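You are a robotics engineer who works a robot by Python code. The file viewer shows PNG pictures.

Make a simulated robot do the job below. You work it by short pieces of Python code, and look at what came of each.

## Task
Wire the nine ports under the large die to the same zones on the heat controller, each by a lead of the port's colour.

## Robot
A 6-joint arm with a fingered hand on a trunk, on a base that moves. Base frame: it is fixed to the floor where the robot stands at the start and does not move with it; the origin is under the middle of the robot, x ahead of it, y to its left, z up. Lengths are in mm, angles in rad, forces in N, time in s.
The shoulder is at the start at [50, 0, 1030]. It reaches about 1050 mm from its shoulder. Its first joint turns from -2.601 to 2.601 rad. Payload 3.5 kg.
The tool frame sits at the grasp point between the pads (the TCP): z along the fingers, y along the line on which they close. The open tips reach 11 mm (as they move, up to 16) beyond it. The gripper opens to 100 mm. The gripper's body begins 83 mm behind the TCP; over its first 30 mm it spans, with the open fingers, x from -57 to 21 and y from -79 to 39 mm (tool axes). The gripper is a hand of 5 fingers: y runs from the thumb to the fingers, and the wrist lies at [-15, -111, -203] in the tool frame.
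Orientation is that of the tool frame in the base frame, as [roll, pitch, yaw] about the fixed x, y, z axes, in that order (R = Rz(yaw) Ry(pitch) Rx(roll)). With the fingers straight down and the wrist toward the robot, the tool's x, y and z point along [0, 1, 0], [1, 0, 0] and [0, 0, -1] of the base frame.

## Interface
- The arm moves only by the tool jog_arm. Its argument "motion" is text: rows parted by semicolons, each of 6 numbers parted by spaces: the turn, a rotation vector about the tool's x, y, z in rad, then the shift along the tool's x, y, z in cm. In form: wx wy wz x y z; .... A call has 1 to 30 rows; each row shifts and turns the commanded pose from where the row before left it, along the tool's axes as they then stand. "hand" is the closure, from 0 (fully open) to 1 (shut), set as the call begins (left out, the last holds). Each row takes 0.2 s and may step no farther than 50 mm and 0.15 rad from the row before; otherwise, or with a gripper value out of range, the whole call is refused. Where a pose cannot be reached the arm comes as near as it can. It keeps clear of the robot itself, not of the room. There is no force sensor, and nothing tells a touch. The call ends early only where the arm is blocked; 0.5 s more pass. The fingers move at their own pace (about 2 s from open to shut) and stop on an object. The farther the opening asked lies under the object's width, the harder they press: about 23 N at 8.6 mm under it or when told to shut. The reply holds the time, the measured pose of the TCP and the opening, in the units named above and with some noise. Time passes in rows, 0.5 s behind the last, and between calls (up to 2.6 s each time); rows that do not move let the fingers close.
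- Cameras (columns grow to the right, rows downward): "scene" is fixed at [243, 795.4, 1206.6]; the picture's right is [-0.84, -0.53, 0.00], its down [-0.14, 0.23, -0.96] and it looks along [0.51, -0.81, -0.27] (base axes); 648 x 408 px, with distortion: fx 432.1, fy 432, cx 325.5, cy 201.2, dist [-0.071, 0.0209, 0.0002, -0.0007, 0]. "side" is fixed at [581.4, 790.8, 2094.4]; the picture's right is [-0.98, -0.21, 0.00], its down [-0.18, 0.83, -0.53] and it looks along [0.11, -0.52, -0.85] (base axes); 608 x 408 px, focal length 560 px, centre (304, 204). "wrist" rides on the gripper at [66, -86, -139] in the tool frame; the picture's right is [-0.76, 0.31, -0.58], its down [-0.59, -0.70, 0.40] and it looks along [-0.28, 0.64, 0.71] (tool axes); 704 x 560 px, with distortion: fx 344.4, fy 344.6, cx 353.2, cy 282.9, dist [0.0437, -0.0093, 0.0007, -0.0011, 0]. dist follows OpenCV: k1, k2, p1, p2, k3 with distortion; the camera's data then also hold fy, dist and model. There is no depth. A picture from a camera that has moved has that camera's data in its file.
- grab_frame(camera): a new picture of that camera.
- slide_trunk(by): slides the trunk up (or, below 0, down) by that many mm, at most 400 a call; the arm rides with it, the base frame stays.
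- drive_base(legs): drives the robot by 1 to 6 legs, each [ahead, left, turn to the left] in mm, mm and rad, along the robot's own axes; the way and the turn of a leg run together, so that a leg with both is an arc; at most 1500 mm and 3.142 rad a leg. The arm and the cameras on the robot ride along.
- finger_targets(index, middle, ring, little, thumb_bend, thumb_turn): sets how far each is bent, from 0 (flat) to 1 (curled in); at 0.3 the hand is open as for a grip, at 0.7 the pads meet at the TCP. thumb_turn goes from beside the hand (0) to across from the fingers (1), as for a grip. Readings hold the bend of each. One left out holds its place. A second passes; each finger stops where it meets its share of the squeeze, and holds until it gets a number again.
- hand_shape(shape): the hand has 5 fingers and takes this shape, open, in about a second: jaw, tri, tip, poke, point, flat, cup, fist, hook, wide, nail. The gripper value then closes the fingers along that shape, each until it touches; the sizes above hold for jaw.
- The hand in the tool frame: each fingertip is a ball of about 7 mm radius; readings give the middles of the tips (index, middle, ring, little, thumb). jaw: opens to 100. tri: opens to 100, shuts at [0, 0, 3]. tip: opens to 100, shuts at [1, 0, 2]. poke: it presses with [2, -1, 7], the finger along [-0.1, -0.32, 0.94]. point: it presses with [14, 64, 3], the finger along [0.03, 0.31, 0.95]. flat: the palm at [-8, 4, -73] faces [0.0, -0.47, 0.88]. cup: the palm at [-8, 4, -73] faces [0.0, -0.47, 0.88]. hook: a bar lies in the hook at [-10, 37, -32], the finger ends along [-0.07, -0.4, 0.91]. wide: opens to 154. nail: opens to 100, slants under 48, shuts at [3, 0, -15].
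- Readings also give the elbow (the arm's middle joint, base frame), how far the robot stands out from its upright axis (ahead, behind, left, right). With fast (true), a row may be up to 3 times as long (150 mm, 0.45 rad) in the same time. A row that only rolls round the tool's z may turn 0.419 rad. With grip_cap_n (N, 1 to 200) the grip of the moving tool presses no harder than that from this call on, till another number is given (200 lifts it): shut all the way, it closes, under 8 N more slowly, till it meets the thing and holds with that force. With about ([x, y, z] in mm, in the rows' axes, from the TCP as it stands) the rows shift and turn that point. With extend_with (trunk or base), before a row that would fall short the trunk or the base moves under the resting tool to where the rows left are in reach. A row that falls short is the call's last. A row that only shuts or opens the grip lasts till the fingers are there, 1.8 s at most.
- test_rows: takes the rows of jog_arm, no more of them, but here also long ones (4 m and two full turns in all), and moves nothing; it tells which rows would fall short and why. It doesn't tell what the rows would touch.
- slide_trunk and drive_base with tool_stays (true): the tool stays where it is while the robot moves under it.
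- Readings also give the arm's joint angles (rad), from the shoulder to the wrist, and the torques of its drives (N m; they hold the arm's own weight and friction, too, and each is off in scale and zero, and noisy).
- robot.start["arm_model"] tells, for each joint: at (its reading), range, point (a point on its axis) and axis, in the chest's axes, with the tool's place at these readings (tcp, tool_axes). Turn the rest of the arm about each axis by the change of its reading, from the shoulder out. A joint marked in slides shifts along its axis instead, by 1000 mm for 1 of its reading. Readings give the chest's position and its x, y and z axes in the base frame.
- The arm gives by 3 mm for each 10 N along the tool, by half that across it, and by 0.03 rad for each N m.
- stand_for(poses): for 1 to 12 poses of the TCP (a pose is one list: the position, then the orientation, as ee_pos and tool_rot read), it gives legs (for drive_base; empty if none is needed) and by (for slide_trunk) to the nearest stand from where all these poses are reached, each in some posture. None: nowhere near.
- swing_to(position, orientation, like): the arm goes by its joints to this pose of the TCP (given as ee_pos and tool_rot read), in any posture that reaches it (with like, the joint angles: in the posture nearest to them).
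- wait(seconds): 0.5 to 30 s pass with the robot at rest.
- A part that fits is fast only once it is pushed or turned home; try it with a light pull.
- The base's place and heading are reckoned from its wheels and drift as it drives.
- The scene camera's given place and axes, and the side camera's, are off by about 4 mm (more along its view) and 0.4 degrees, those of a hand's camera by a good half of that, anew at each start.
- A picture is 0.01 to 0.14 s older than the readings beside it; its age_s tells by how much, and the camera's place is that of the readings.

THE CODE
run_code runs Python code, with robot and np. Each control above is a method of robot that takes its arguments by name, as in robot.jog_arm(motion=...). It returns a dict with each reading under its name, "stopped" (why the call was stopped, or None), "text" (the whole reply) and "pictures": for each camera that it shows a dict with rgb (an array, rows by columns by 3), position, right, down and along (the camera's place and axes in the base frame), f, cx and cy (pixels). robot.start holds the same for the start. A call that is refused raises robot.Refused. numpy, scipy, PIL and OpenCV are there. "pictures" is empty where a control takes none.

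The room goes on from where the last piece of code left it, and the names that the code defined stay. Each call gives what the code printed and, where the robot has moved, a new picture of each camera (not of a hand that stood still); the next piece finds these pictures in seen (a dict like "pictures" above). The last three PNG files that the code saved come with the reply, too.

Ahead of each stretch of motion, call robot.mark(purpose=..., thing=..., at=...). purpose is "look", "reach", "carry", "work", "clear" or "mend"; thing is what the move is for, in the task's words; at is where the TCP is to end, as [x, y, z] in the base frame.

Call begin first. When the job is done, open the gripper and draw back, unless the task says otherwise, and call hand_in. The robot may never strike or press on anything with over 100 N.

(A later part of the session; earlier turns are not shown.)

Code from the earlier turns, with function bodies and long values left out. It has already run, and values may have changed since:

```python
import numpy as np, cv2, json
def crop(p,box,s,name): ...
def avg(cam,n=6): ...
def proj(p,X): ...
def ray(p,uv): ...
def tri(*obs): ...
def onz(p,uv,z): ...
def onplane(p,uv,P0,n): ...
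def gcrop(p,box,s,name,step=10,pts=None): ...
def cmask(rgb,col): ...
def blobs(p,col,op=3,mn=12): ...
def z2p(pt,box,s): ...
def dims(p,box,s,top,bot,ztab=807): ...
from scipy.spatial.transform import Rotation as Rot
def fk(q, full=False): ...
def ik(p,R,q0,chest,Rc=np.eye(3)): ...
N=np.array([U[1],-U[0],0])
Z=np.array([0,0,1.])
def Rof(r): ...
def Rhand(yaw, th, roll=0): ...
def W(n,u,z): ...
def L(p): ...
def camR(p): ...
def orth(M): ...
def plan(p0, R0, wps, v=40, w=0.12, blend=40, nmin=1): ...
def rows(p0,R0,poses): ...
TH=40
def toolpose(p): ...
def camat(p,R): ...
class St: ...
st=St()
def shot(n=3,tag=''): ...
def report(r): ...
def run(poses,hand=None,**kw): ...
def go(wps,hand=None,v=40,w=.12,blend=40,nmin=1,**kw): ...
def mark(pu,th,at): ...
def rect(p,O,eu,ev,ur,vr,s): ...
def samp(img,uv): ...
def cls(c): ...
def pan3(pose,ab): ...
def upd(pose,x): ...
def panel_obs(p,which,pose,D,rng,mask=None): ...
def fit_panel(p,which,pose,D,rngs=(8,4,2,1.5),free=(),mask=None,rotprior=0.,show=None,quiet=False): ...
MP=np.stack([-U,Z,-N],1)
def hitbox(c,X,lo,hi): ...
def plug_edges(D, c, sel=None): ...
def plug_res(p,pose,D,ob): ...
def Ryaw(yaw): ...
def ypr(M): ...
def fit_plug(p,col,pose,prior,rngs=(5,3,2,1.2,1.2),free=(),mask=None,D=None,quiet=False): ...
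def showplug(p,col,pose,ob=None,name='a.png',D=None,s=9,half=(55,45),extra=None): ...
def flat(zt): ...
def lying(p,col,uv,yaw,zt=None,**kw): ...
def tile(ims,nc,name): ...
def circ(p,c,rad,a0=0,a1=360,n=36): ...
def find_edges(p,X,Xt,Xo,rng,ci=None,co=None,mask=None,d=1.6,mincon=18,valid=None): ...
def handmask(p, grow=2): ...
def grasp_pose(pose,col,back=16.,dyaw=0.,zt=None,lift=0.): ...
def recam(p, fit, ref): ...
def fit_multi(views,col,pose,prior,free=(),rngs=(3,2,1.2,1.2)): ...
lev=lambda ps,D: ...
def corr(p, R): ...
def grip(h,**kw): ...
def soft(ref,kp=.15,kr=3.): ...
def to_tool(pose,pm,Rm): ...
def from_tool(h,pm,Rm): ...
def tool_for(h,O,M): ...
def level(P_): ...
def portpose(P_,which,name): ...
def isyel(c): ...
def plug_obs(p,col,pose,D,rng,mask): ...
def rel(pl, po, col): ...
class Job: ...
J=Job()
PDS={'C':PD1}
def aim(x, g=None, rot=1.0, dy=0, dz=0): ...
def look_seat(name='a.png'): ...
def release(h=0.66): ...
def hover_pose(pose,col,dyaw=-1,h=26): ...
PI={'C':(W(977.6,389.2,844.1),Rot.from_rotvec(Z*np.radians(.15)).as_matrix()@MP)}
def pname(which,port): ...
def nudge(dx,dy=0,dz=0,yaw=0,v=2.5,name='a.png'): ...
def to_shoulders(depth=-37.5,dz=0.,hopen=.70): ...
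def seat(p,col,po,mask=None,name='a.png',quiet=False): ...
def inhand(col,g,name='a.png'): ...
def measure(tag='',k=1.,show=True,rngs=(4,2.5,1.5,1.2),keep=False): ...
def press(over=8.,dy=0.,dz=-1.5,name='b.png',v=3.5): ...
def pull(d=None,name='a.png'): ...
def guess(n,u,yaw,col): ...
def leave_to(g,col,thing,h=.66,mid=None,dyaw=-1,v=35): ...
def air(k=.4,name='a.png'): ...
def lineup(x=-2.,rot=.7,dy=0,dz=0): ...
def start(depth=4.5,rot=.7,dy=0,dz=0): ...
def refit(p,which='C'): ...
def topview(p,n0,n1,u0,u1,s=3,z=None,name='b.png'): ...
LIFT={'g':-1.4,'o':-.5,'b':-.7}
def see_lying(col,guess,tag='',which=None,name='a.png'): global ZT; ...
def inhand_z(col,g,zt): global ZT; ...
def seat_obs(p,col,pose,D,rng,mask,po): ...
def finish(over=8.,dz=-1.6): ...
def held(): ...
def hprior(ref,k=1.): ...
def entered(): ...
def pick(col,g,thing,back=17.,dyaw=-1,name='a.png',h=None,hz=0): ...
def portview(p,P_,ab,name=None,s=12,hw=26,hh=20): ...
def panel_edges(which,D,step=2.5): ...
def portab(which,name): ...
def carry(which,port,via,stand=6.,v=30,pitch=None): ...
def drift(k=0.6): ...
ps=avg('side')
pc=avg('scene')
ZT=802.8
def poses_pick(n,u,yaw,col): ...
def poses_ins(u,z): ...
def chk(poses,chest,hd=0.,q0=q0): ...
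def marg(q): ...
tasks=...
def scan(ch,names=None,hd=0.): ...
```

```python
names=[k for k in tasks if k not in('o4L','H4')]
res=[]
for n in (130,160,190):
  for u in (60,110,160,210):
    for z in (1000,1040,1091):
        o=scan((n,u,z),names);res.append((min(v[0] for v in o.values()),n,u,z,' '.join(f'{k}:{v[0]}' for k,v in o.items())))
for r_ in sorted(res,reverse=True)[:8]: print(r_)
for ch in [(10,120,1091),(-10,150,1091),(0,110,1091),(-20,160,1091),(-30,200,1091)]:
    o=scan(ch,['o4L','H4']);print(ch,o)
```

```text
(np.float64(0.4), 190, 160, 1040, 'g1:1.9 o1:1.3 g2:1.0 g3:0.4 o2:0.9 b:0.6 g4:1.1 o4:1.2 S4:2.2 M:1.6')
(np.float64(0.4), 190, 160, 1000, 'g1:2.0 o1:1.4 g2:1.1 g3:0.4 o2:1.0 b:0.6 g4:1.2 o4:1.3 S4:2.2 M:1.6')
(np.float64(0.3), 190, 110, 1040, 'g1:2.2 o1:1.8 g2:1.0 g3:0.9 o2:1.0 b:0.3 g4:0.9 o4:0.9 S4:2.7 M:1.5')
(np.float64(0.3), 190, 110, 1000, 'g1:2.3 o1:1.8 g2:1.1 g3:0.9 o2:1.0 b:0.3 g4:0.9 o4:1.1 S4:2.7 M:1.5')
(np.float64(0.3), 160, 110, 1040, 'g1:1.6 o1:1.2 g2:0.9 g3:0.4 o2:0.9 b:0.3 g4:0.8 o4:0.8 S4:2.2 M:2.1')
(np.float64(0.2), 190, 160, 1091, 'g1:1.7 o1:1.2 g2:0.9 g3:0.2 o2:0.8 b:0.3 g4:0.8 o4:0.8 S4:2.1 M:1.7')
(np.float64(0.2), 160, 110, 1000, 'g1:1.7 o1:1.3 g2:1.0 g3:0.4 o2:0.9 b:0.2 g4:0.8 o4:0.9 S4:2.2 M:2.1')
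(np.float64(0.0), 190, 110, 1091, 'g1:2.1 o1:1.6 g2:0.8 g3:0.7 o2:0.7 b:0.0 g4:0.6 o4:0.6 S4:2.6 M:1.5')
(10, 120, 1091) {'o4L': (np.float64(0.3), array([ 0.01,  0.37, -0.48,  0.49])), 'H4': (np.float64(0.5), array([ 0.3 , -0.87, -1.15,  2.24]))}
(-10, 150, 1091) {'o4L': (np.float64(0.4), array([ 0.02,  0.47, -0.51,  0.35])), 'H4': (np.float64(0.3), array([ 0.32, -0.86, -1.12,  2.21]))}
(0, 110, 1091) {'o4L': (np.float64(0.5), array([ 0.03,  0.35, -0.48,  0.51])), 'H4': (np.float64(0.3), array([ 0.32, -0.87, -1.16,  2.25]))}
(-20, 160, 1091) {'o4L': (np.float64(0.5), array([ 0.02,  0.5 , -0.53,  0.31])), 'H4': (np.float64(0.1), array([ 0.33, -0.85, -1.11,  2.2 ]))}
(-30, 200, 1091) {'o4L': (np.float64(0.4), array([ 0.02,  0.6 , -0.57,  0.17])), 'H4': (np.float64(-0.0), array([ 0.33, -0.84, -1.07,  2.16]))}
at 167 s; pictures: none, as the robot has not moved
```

```python
def sync(r=None):
    if r is not None: st.r=r
    pm,Rm=toolpose(robot.grab_frame(camera='wrist')['pictures']['wrist'])
    st.p,st.R=pm-OFFm,ROFF.T@Rm;st.pm,st.Rm=pm,Rm
    print('sync',L(pm),ypr(Rm),st.r['robot x, y, heading'] if 'robot x, y, heading' in st.r else '')
g=guess(603,499,90,'o');hp,hR=hover_pose(g,'o')
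release(.62);mark('reach','left plug of the fourth orange lead',hp)
a=st.p-25*N+32*Z
go([(a,st.R),(W(800,360,985),Rhand(45,TH))],v=38,w=.13,blend=25)
OFFm=st.pm-st.p;ROFF=st.Rm@st.R.T
d=W(10,110,0)-W(25,268,0)
r=robot.drive_base(legs=[[round(float(d[0])),round(float(d[1])),0]],tool_stays=True);print(r['text']);sync(r)
```

```text
t 168.7 stop None meas [955.51 247.79 903.04] meas-cmd [-0.9   1.7   1.33] rot(deg) [-0.1  -0.16  0.12] w 41.0 tips [0.2, 27.1, 4.0] [-0.2, -28.4, 2.7]
t 171.7 stop None meas [801.14 361.34 987.34] meas-cmd [1.14 1.34 2.34] rot(deg) [ 0.37 -0.42  0.21] w 40.5 tips [-0.2, 26.8, 4.1] [-0.2, -28.4, 2.7]
time_s: 175.4
ee_pos: [851.0, 213.0, 986.4]
tool_rot: [-3.138, -0.708, 0.609]
width: 40.5
shape: tip
bend: [0.54, 0.91, 0.93, 0.96, 0.53, 1.0]
fingertips: [[-0.2, 26.8, 4.1], [-8.7, -12.7, -32.7], [-23.2, -17.6, -40.9], [-33.3, -15.3, -48.7], [-0.2, -28.4, 2.7]]
joint angles: [-0.195, 1.637, 0.0, 0.126, -0.478, -0.829, 1.574]
joint torques: [0.22, 25.9, -1.81, -0.27, -0.47, 0.44, -0.27]
elbow: [571.7, 200.9, 1125.6]
trunk travel left (down, up): [-586.0, 124.0]
robot x, y, heading: [28.7, 105.6, -0.007]
stands out: [853.0, 338.0, 310.0, 310.0]
chest position: [27.7, 106.0, 1090.8]
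chest axes: [[1.0, -0.0031, 0.0004], [0.0031, 1.0, -0.0006], [-0.0004, 0.0006, 1.0]]
sync [799.79 357.74 987.22] [ 45.18 -40.47 180.  ] [28.7, 105.6, -0.007]
at 175 s; pictures: scene, wrist, side
```

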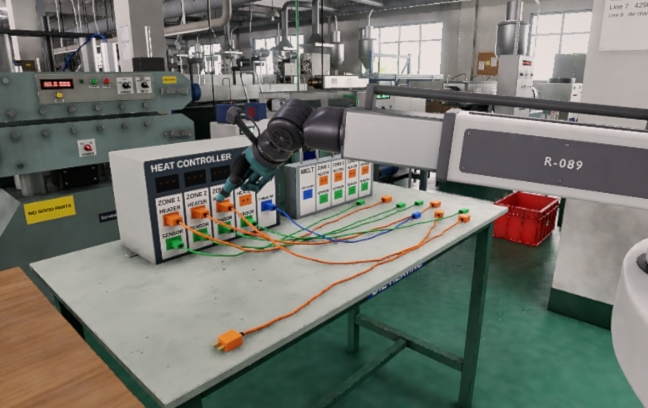

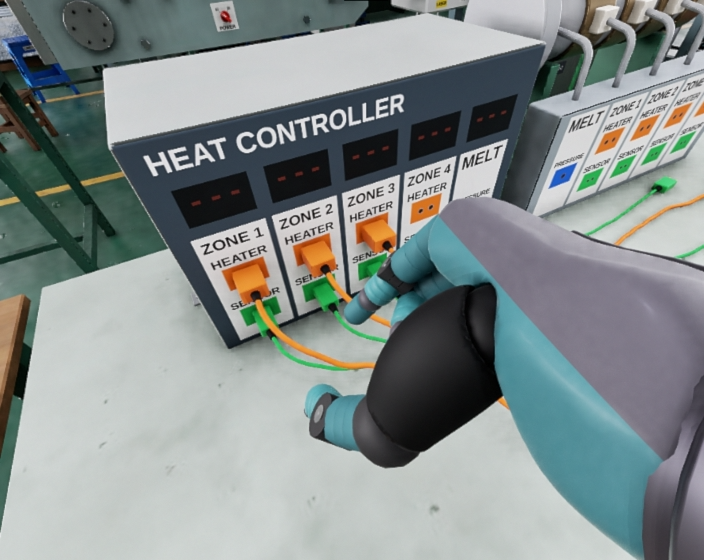

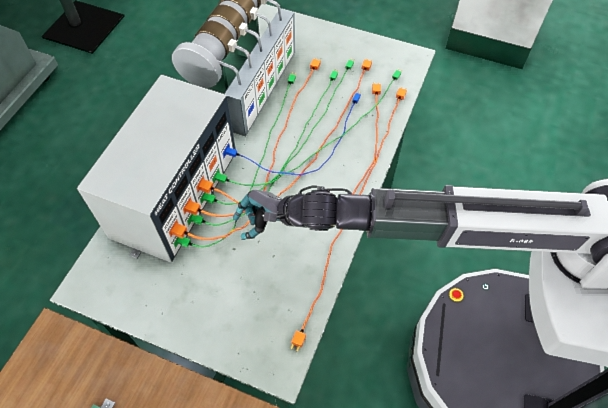

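```python
p=shot(3,'afterdrive');m=handmask(p)
P_,_=fit_panel(p,'C',PI['C'],PDS['C'],rngs=(8,4,2,1.5),mask=m)
print(L(PI['C'][0]),np.degrees(L(Rot.from_matrix(PI['C'][1]@MP.T).as_rotvec())))
J.P['C']=P_;PIC_old=PI['C']
def see_table(col,gs,zt=802.8,tag='hover',name='a.png'):
    global ZT
    ZT=zt;p=shot(1,tag);m=handmask(p)
    g,_,ob=fit_plug(p,col,gs,flat(ZT),mask=m,rngs=(10,8,5,3,2,1.2));showplug(p,col,g,ob,name=name,half=(70,50));J.img=p
    gf,_,_=fit_plug(p,col,g,soft(g,.05,1),mask=m,rngs=(2,1.5,1.2),quiet=True);print('  free fit vs flat',*rel(gf,g,col));return g
mark('reach','left plug of the fourth orange lead',hp)
go([(hp+30*Z-12*g[1][:,0],hR),(hp,hR)],v=35,w=.13,blend=25)
g=see_table('o',g)
```

```text
panel C n 1160 mad 0.07 O [974.99 387.06 845.05] rot [0.18 0.06 0.37]
[977.6 389.2 844.1] [0.   0.   0.15]
t 178.5 stop None meas [606.2  491.06 839.82] meas-cmd [3.25 3.74 0.94] rot(deg) [ 0.77 -0.53  0.22] w 40.5 tips [-0.2, 26.8, 4.1] [-0.2, -28.4, 2.7]
plug o n 61 mad 0.13 front [600.7 513.8 811. ] ypr [90.65  0.   -0.  ]
  free fit vs flat [13.27 -0.39 -0.8 ] [-0.49  1.09 -0.23]
at 179 s; pictures: scene, wrist, side, a.png
```

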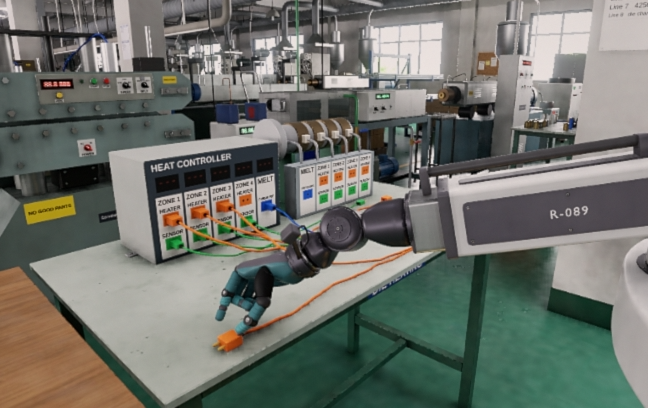

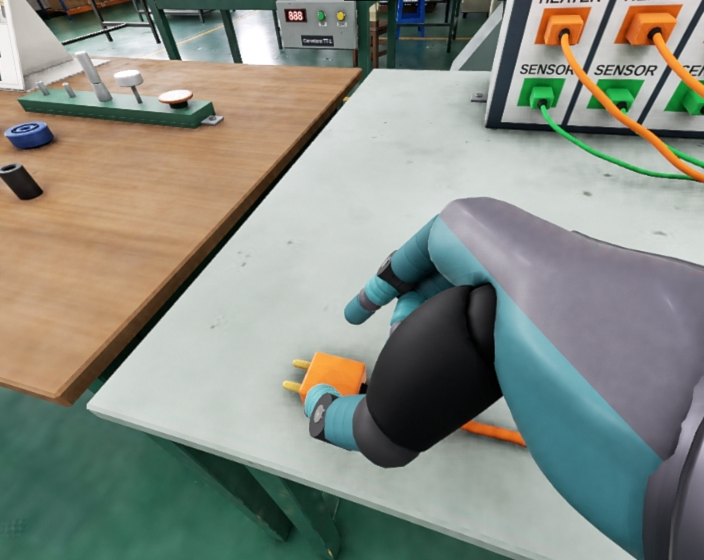

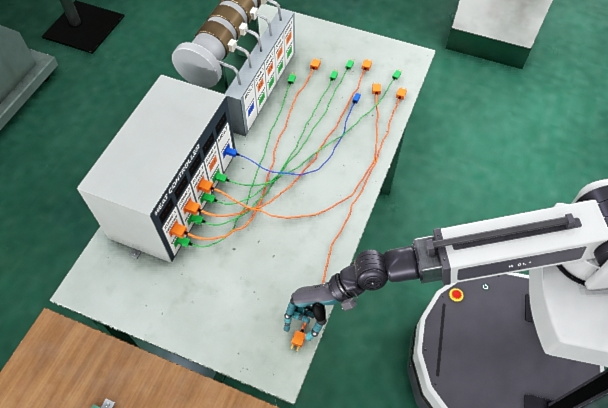

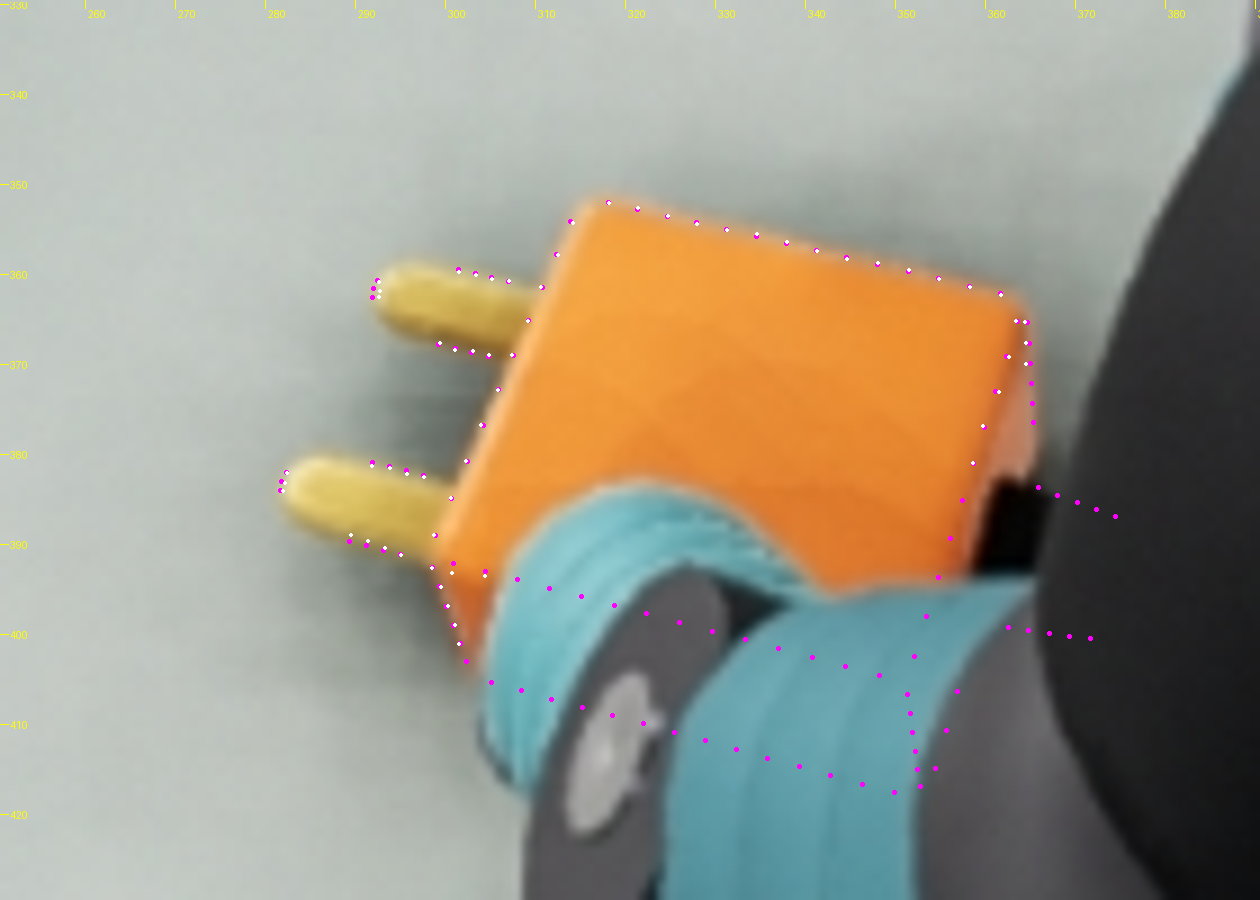

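```python
def pick2(col,g,thing,back=17.,dyaw=-1,name='a.png',h=None,hz=0,zt=802.8,zo=None):
    J.col=col;gp,gR=grasp_pose(g,col,back=back,dyaw=dyaw,lift=LIFT[col]+hz,zt=zt);cp,cR=corr(gp,gR);cp[2]=gp[2]-(2.4 if zo is None else zo)
    mark('reach',thing,gp)
    go([(cp+12*Z,cR),(cp,cR)],v=11,blend=8,hand=h)
    r=robot.jog_arm(motion=';'.join(['0 0 0 0 0 0']*5),hand=1.0);report(r)
    g1_=see_table(col,g,zt,'closed',name);pm,Rm=toolpose(J.img);J.H=to_tool(g1_,pm,Rm)
    print('  plug centre in tool',J.H[0]-16*J.H[1][:,0],'yaw in hand',round(ypr(g1_[1])[0]-ypr(Rm@Rhand(0,TH).T@Ryaw(0))[0],1))
    print('  tips above table',[round(float((pm+Rm@np.array(r['fingertips'][t]))[2]-zt),1) for t in(0,4)],'mid y',(r['fingertips'][0][1]+r['fingertips'][4][1])/2);return g1_
g1_=pick2('o',g,'left plug of the fourth orange lead',back=17.5,zo=1.6);print(held())
```

```text
t 179.8 stop None meas [599.4  492.89 812.25] meas-cmd [1.77 3.01 1.47] rot(deg) [ 0.22 -0.4   0.04] w 40.5 tips [-0.2, 26.8, 4.1] [-0.2, -28.4, 2.7]
t 182.1 stop None meas [599.5  492.87 812.54] meas-cmd [1.87 3.   1.76] rot(deg) [ 0.21 -0.4   0.04] w 19.4 tips [0.7, 16.2, 2.6] [1.8, -19.1, 3.1]
plug o n 79 mad 0.13 front [597.51 512.62 811.  ] ypr [91.33  0.   -0.  ]
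  free fit vs flat [13.26 -0.24 -0.44] [-0.22  0.54 -0.42]
  plug centre in tool [ 1.91 -1.65  3.57] yaw in hand 1.9
  tips above table [8.1, 8.5] mid y -1.450000000000001
  tip distance 35.3
True
at 182 s; pictures: scene, wrist, side, a.png
```

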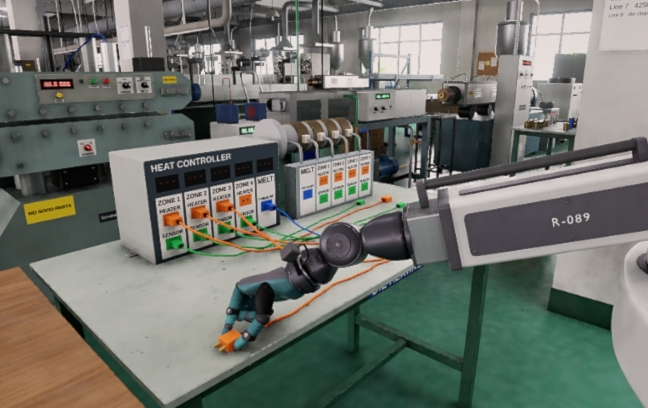

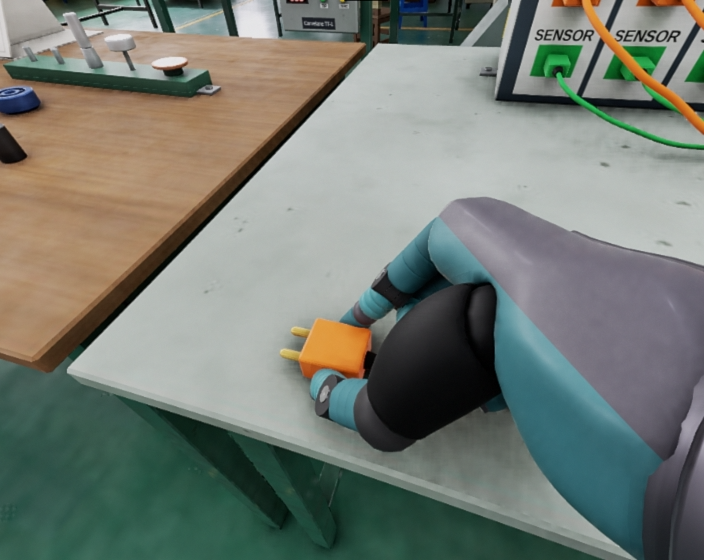

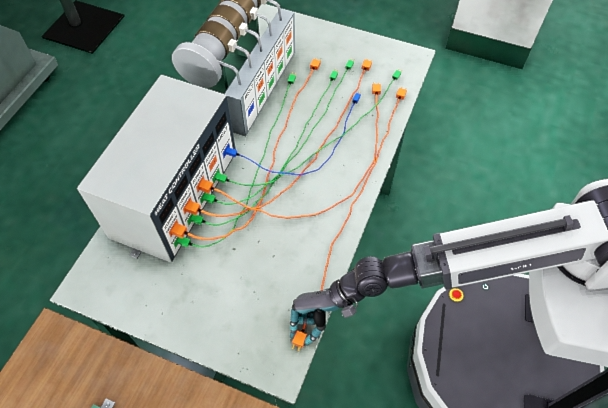

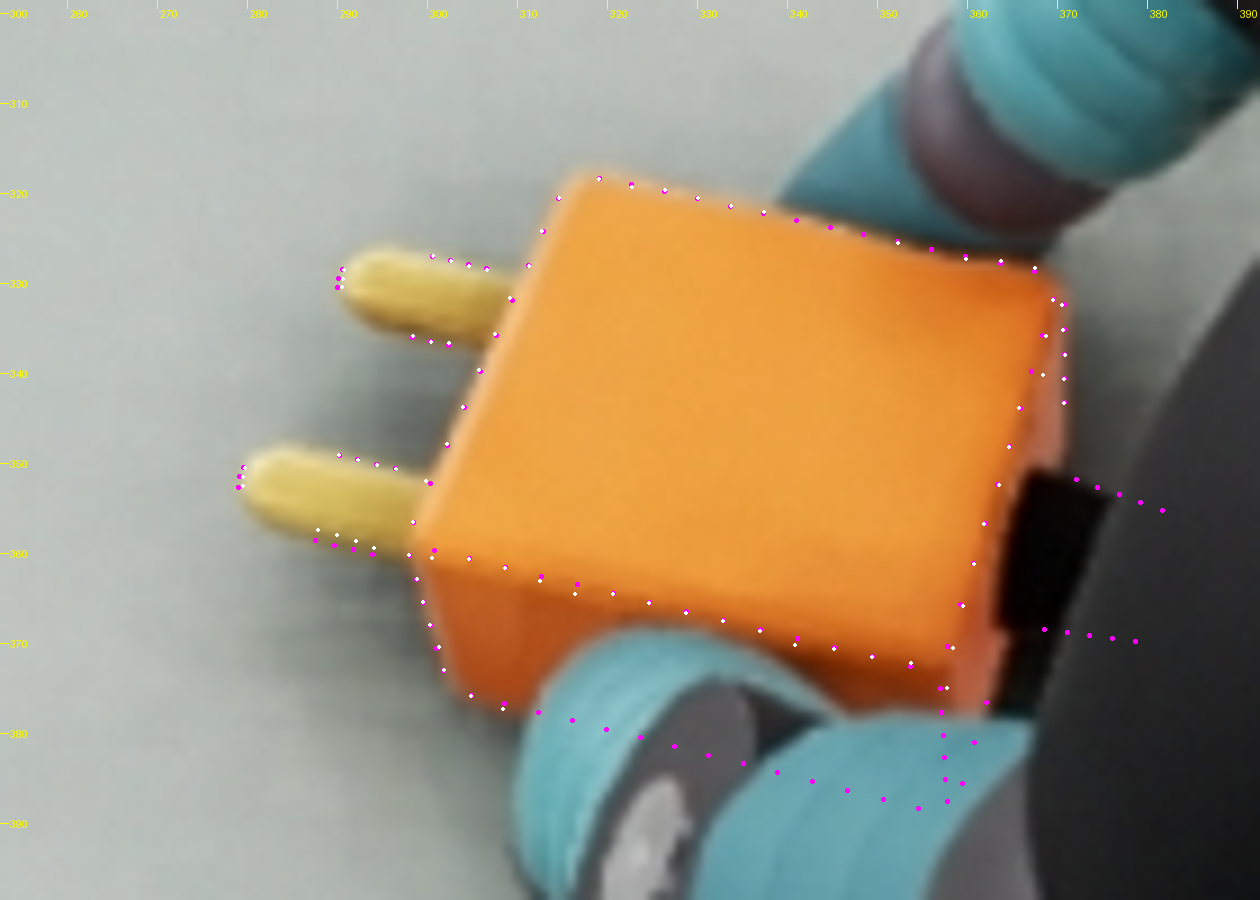

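```python
PI['C']=(W(975.5,387.5,844.3),Rot.from_euler('z',np.radians(.3)).as_matrix()@MP)
t,a=carry('C','H4',via=lambda tp,tR:[(st.p+45*Z+6*N,st.R),(W(790,440,935),Rhand(62,TH)),(W(875,235,950),Rhand(15,TH)),(tp-22*N+6*Z,tR)],stand=8,v=33)
```

```text
t 186.7 stop None meas [939.81 177.89 904.04] meas-cmd [4.19 3.93 2.4 ] rot(deg) [ 0.47 -0.35  0.11] w 18.9 tips [0.5, 15.5, 3.2] [5.2, -18.4, 3.1]
panel C n 649 mad 0.07 O [977.52 386.97 845.78] rot [ 0.08 -0.2   0.24]
  tip [-3.11 -1.76  0.28] ypr [-7.29 -2.32  3.33] | free [-3.38 -0.95  1.74] [-7.03 -2.86  4.42] | carried [-5.22  2.56 -3.24] n 79
at 187 s; pictures: scene, wrist, side, a.png
```

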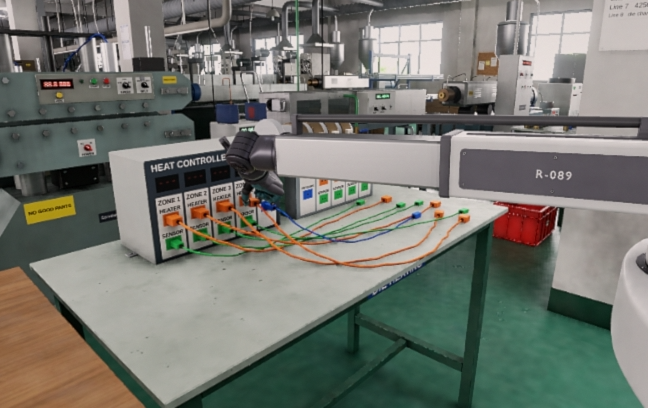

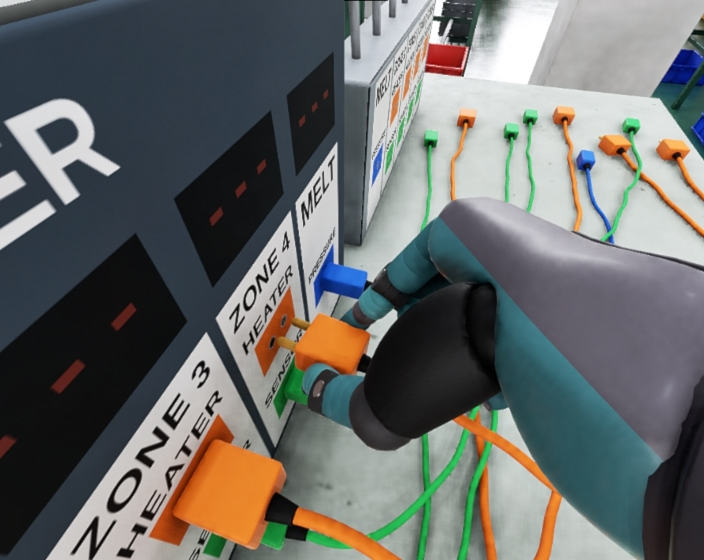

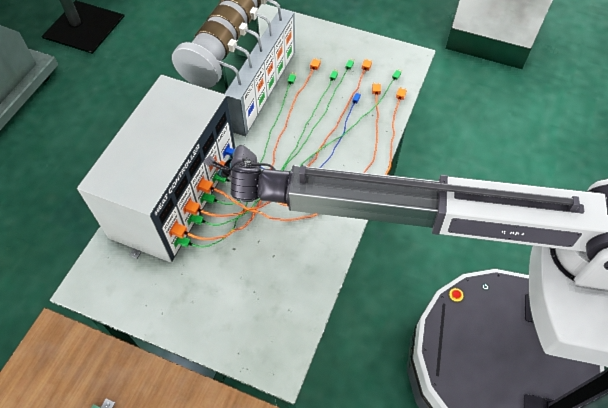

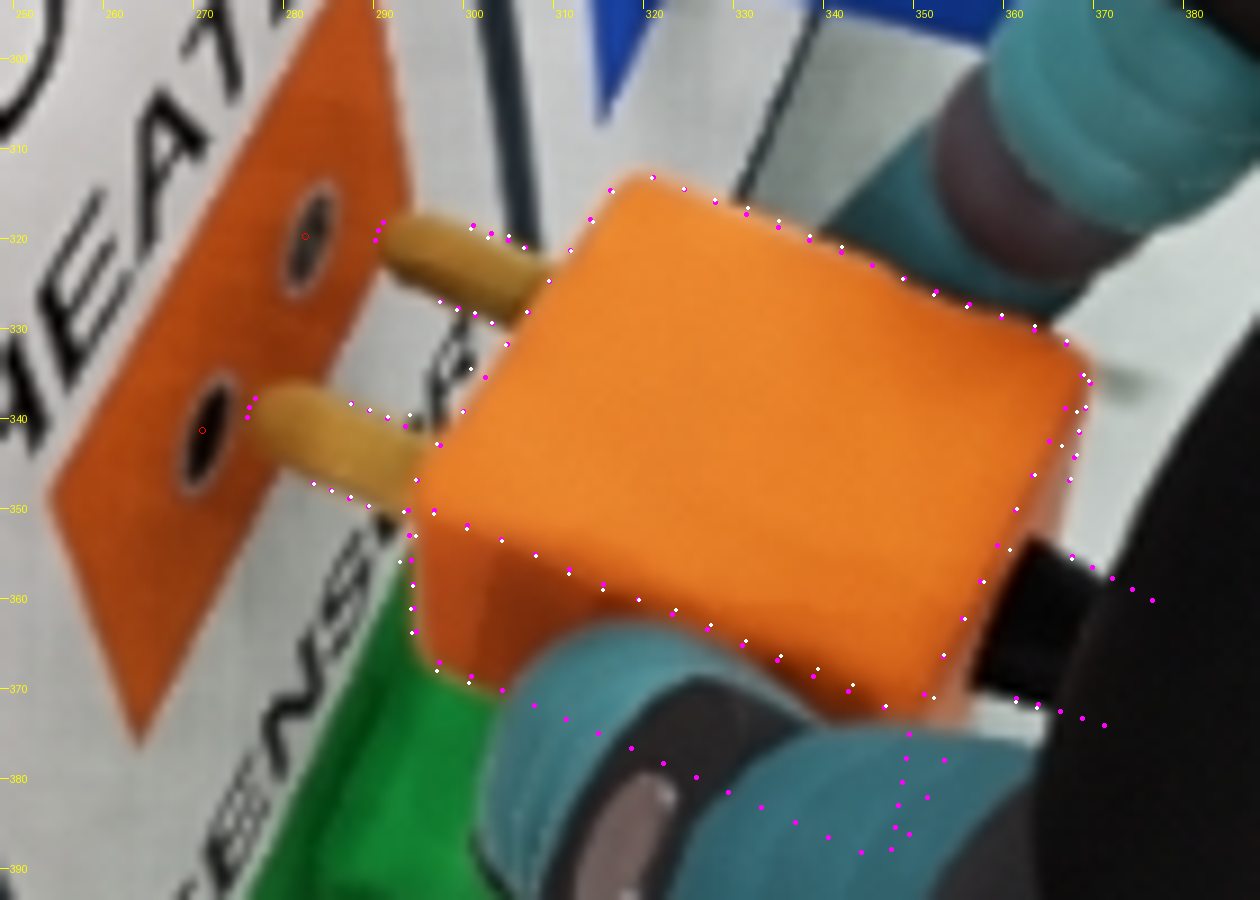

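```python
t,a=lineup(-2.5,rot=.9)
```

```text
t 187.9 stop None meas [939.69 174.94 903.58] meas-cmd [3.52 3.17 0.87] rot(deg) [ 0.26 -0.49 -0.04] w 18.5 tips [0.5, 15.5, 3.2] [1.8, -19.7, 3.9]
panel C n 664 mad 0.08 O [976.9  387.08 844.64] rot [ 0.15 -0.13  0.24]
  tip [-4.38  2.68  0.28] ypr [ 4.06 -0.71 -1.53] | free [-4.44  2.85  0.54] [ 4.17 -0.75 -2.12] | carried [-3.01 -0.7   0.09] n 81
at 188 s; pictures: scene, wrist, side, a.png
```

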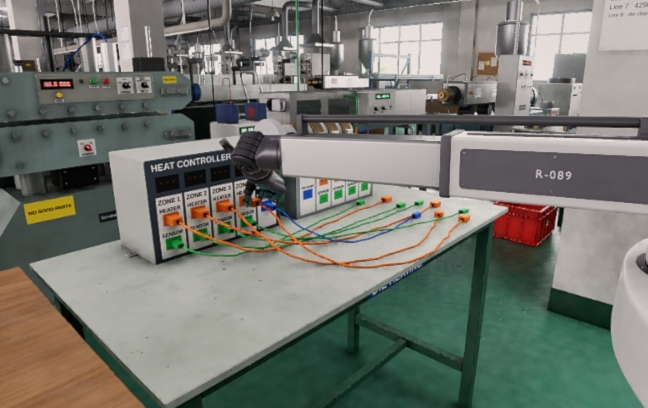

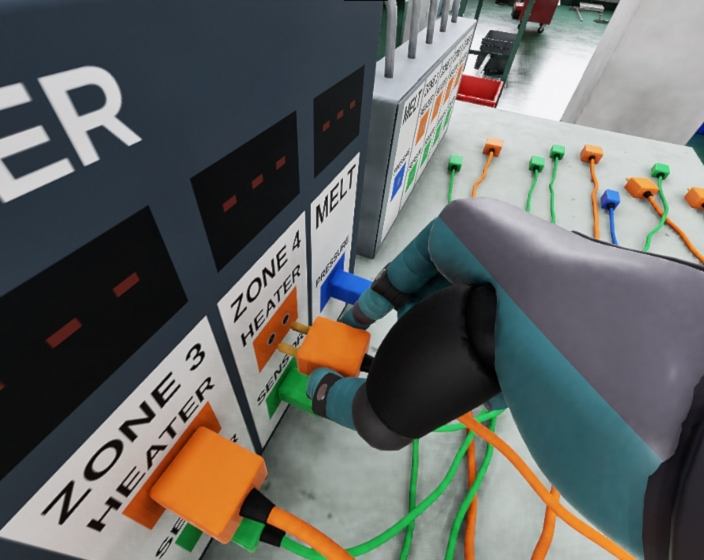

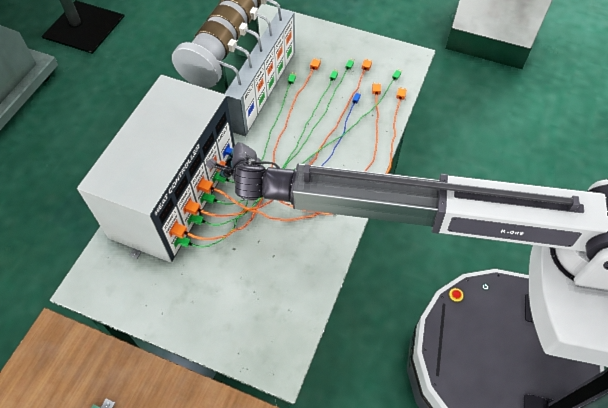

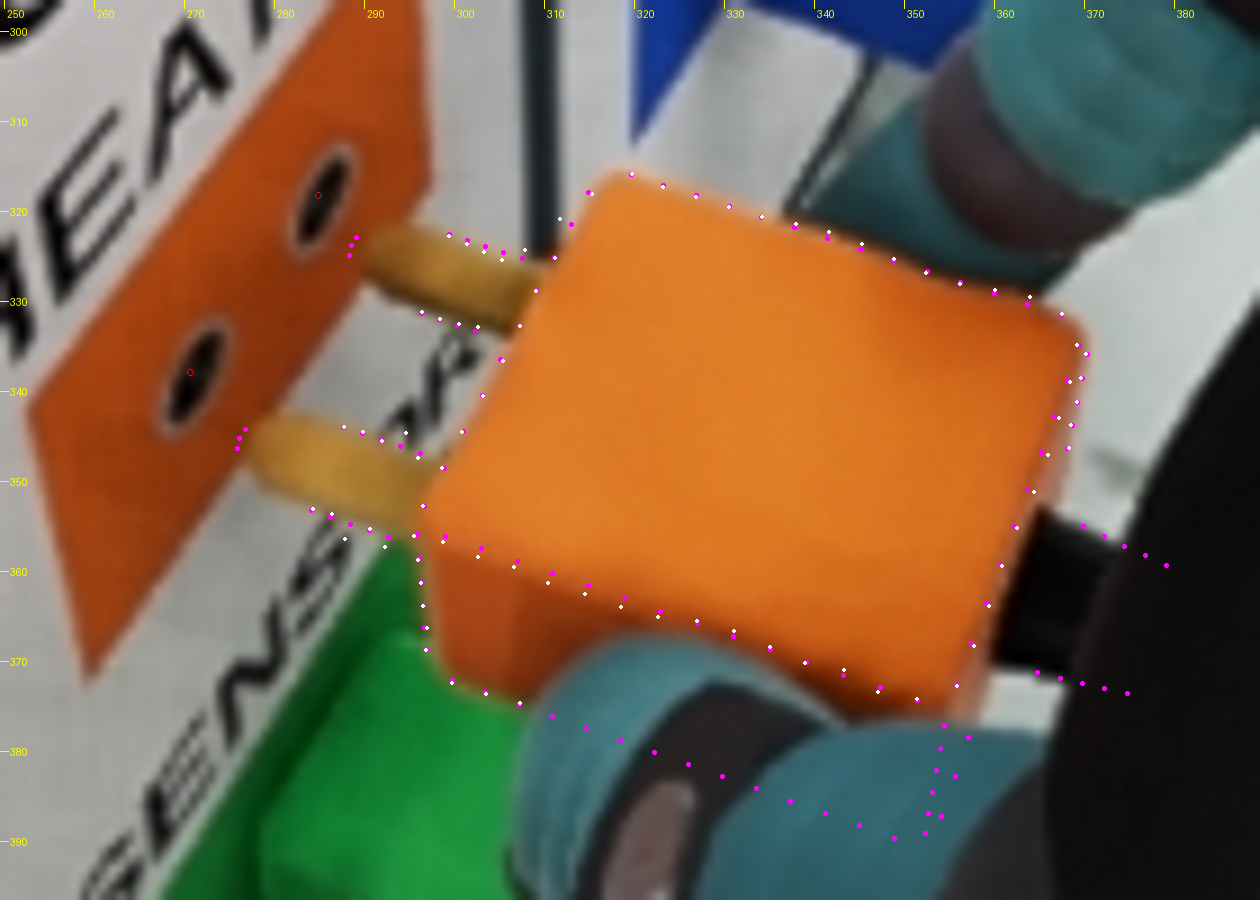

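```python
J.H=to_tool(J.g,*toolpose(J.img))
t,a=start(5,rot=.7);print(entered())
```

```text
t 189.7 stop None meas [949.61 174.01 905.69] meas-cmd [4.23 3.25 3.  ] rot(deg) [ 0.4  -0.44  0.25] w 19.4 tips [1.0, 15.9, 3.1] [0.1, -19.3, 3.1]
[0.12, 34.42, -1.76, 0.19, -1.06, 0.19, -0.21]
panel C n 614 mad 0.09 O [977.7  388.1  846.39] rot [ 0.2  -0.1   0.39]
  tip [3.36 0.85 0.94] ypr [ 6.43 -0.68 -0.44] | free [3.35 0.87 0.96] [ 6.48 -0.66 -0.51] | carried [ 4.57 -0.67  0.62] n 69
True
at 190 s; pictures: scene, wrist, side, a.png
```

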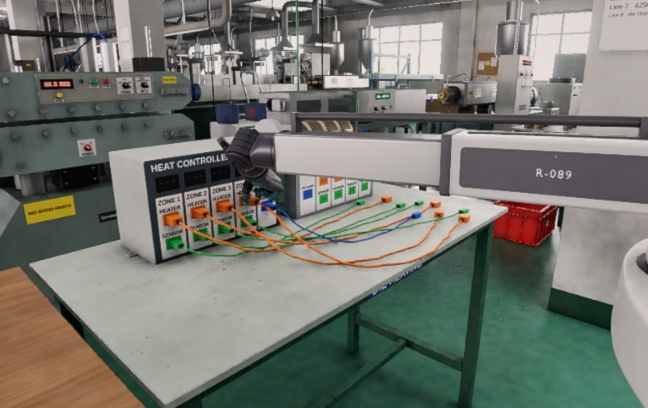

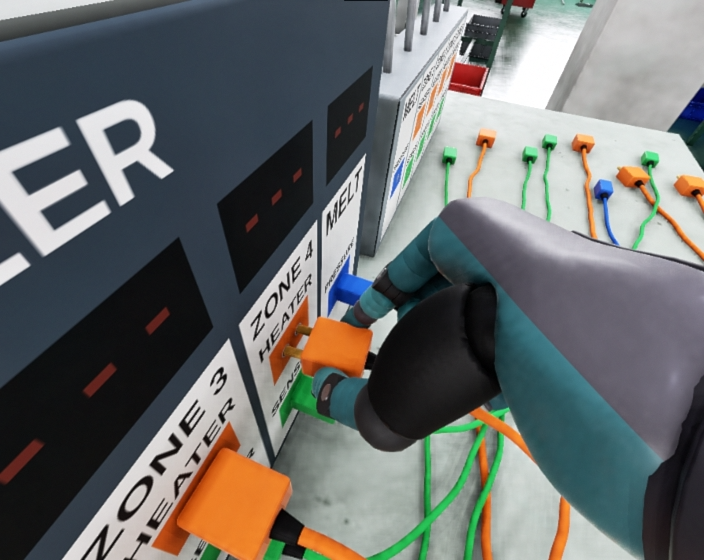

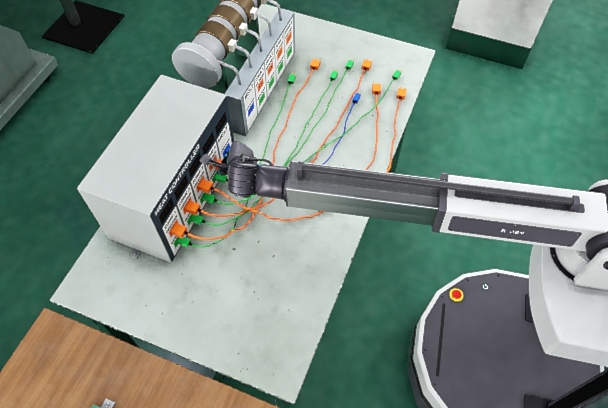

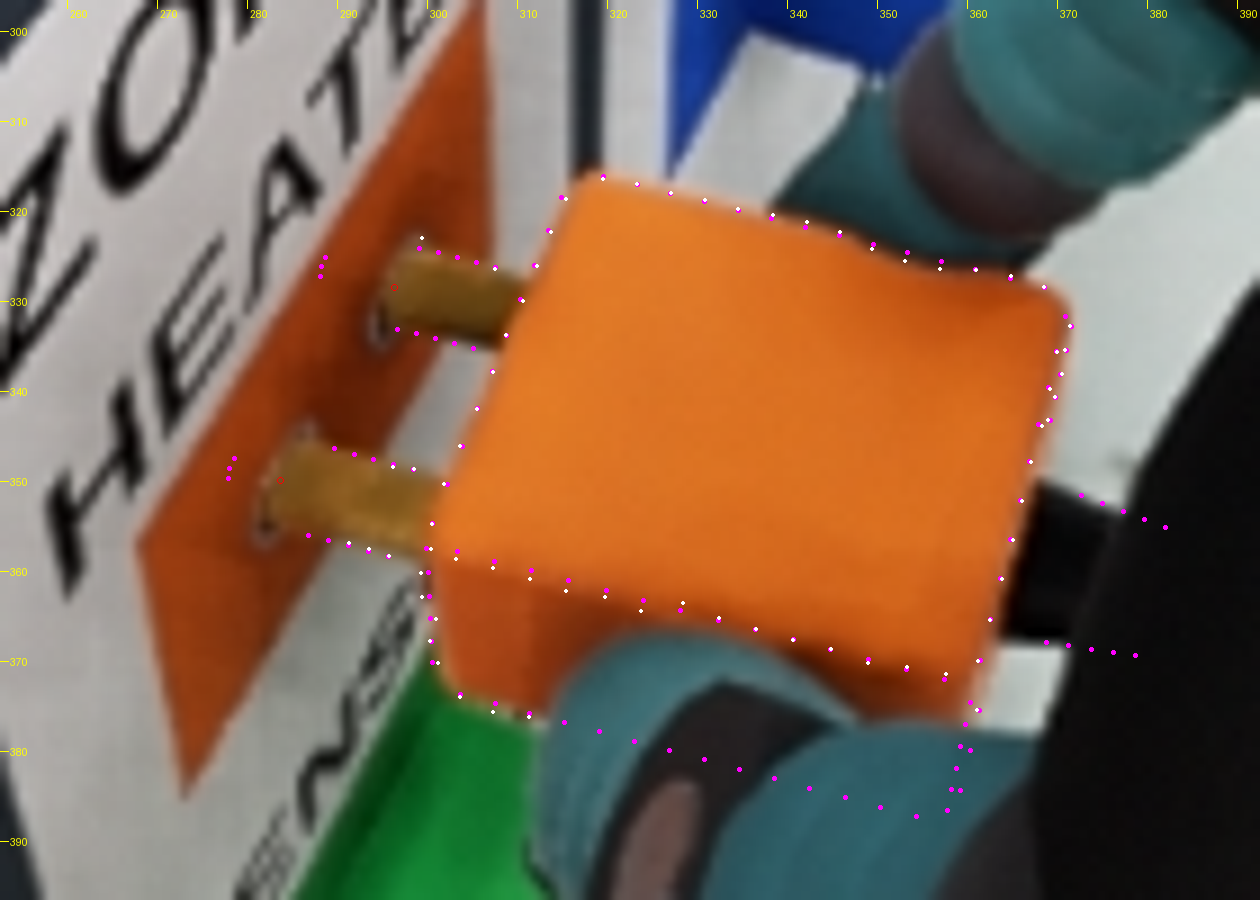

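```python
gap=press(8.,dy=3.2,dz=-1.8)
if gap<0.4: pull(10.3)
```

```text
t 191.7 stop None meas [961.24 175.89 905.08] meas-cmd [-1.96  1.8   4.14] rot(deg) [ 0.43 -0.28 -0.26] w 17.3 tips [-0.5, 17.0, 3.4] [-1.3, -17.1, 1.8]
  seat gap 0.59 yz [-0.07  0.03] ypr [ 2.86  0.32 -0.35] score 37
  hand depth -17.19 torques [-0.45, 35.84, -1.35, 18.45, -1.38, 2.37, 0.21]
at 192 s; pictures: scene, wrist, side, b.png
```

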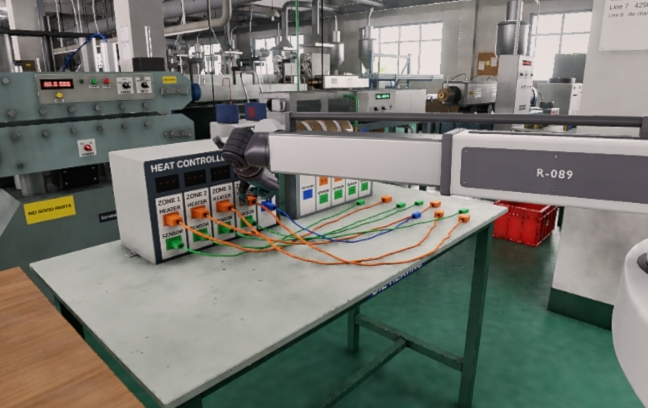

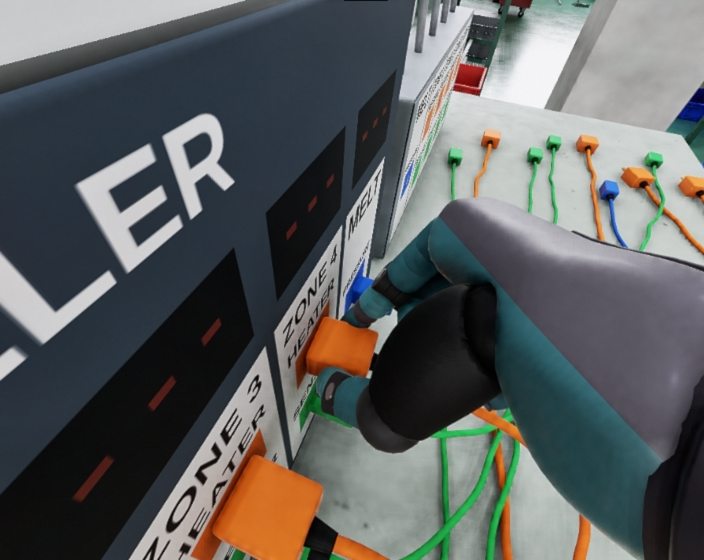

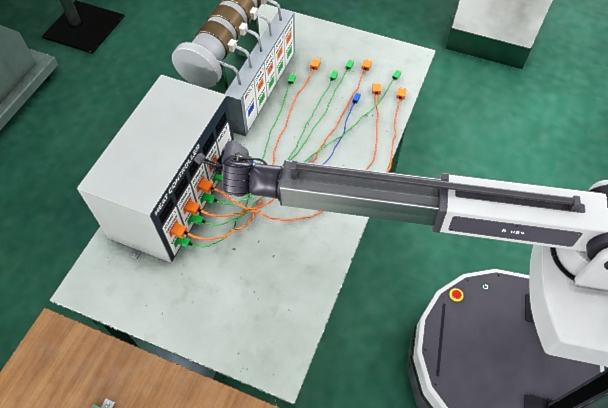

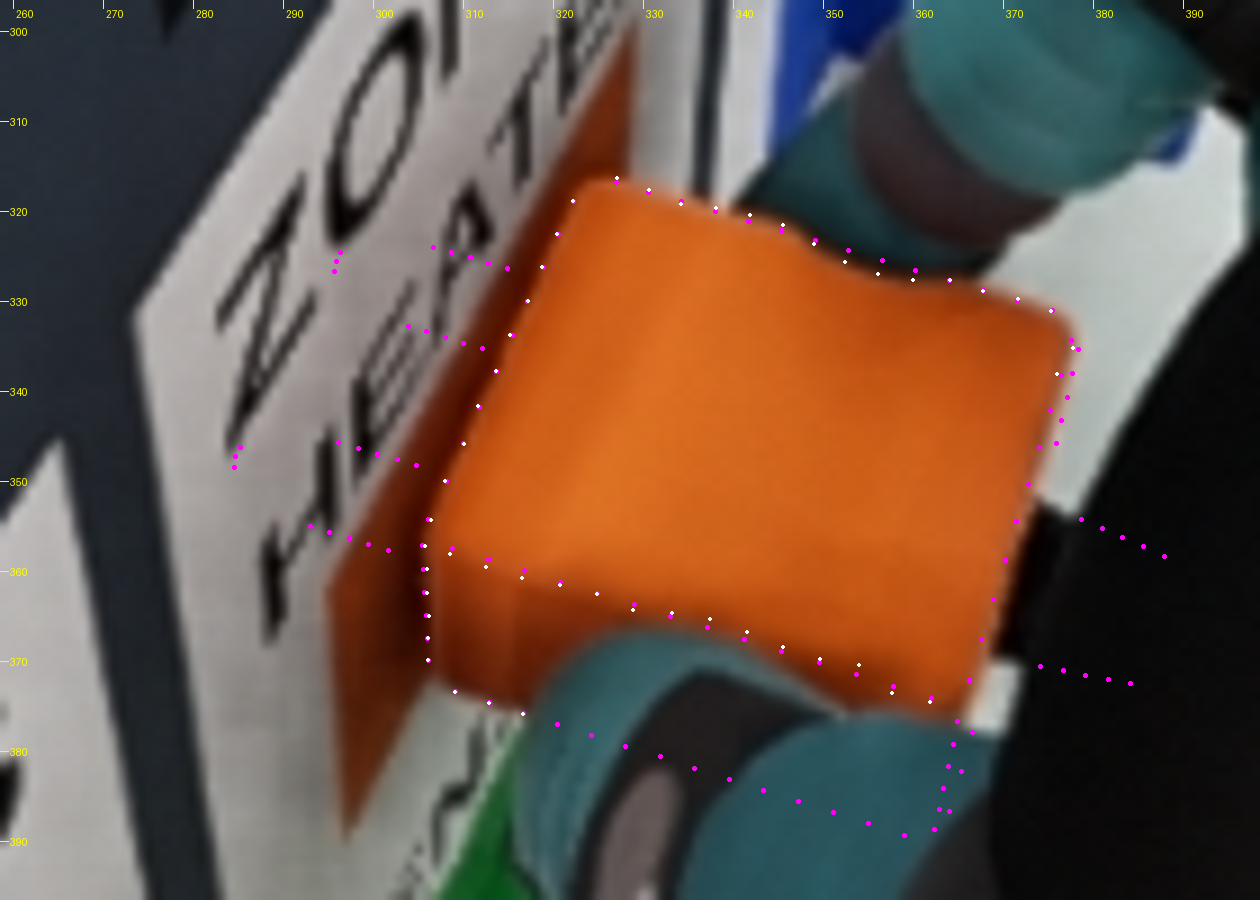

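```python
gap=nudge(.8,dy=2.4,dz=0,yaw=-2,name='b.png')
if gap<0.4:
    J.bias=(2.5,-1.8);pull(11.0)
```

```text
t 192.4 stop None meas [962.77 177.85 904.2 ] meas-cmd [-1.22  1.36  3.25] rot(deg) [0.32 0.1  0.07] w 17.5 tips [-0.5, 17.0, 3.4] [-1.3, -17.1, 1.8]
  seat gap -0.09 yz [ 0.09 -0.04] ypr [ 0.14 -0.18 -0.37] score 35
  hand depth -16.30 torques [-2.19, 35.75, -1.35, 19.02, -1.12, 2.55, 0.06]
t 193.5 stop None meas [959.33 178.52 903.87] meas-cmd [6.34 3.32 1.15] rot(deg) [ 0.29 -0.23  0.19] w 17.5 tips [0.8, 17.0, 3.6] [0.6, -17.4, 2.9]
  seat gap -0.26 yz [ 0.16 -0.1 ] ypr [ 0.75 -0.89  0.3 ] score 47
  hand depth -18.89 torques [-1.21, 32.58, -1.83, -10.66, -0.63, -0.73, -0.43]
at 193 s; pictures: scene, wrist, side, b.png, a.png
```

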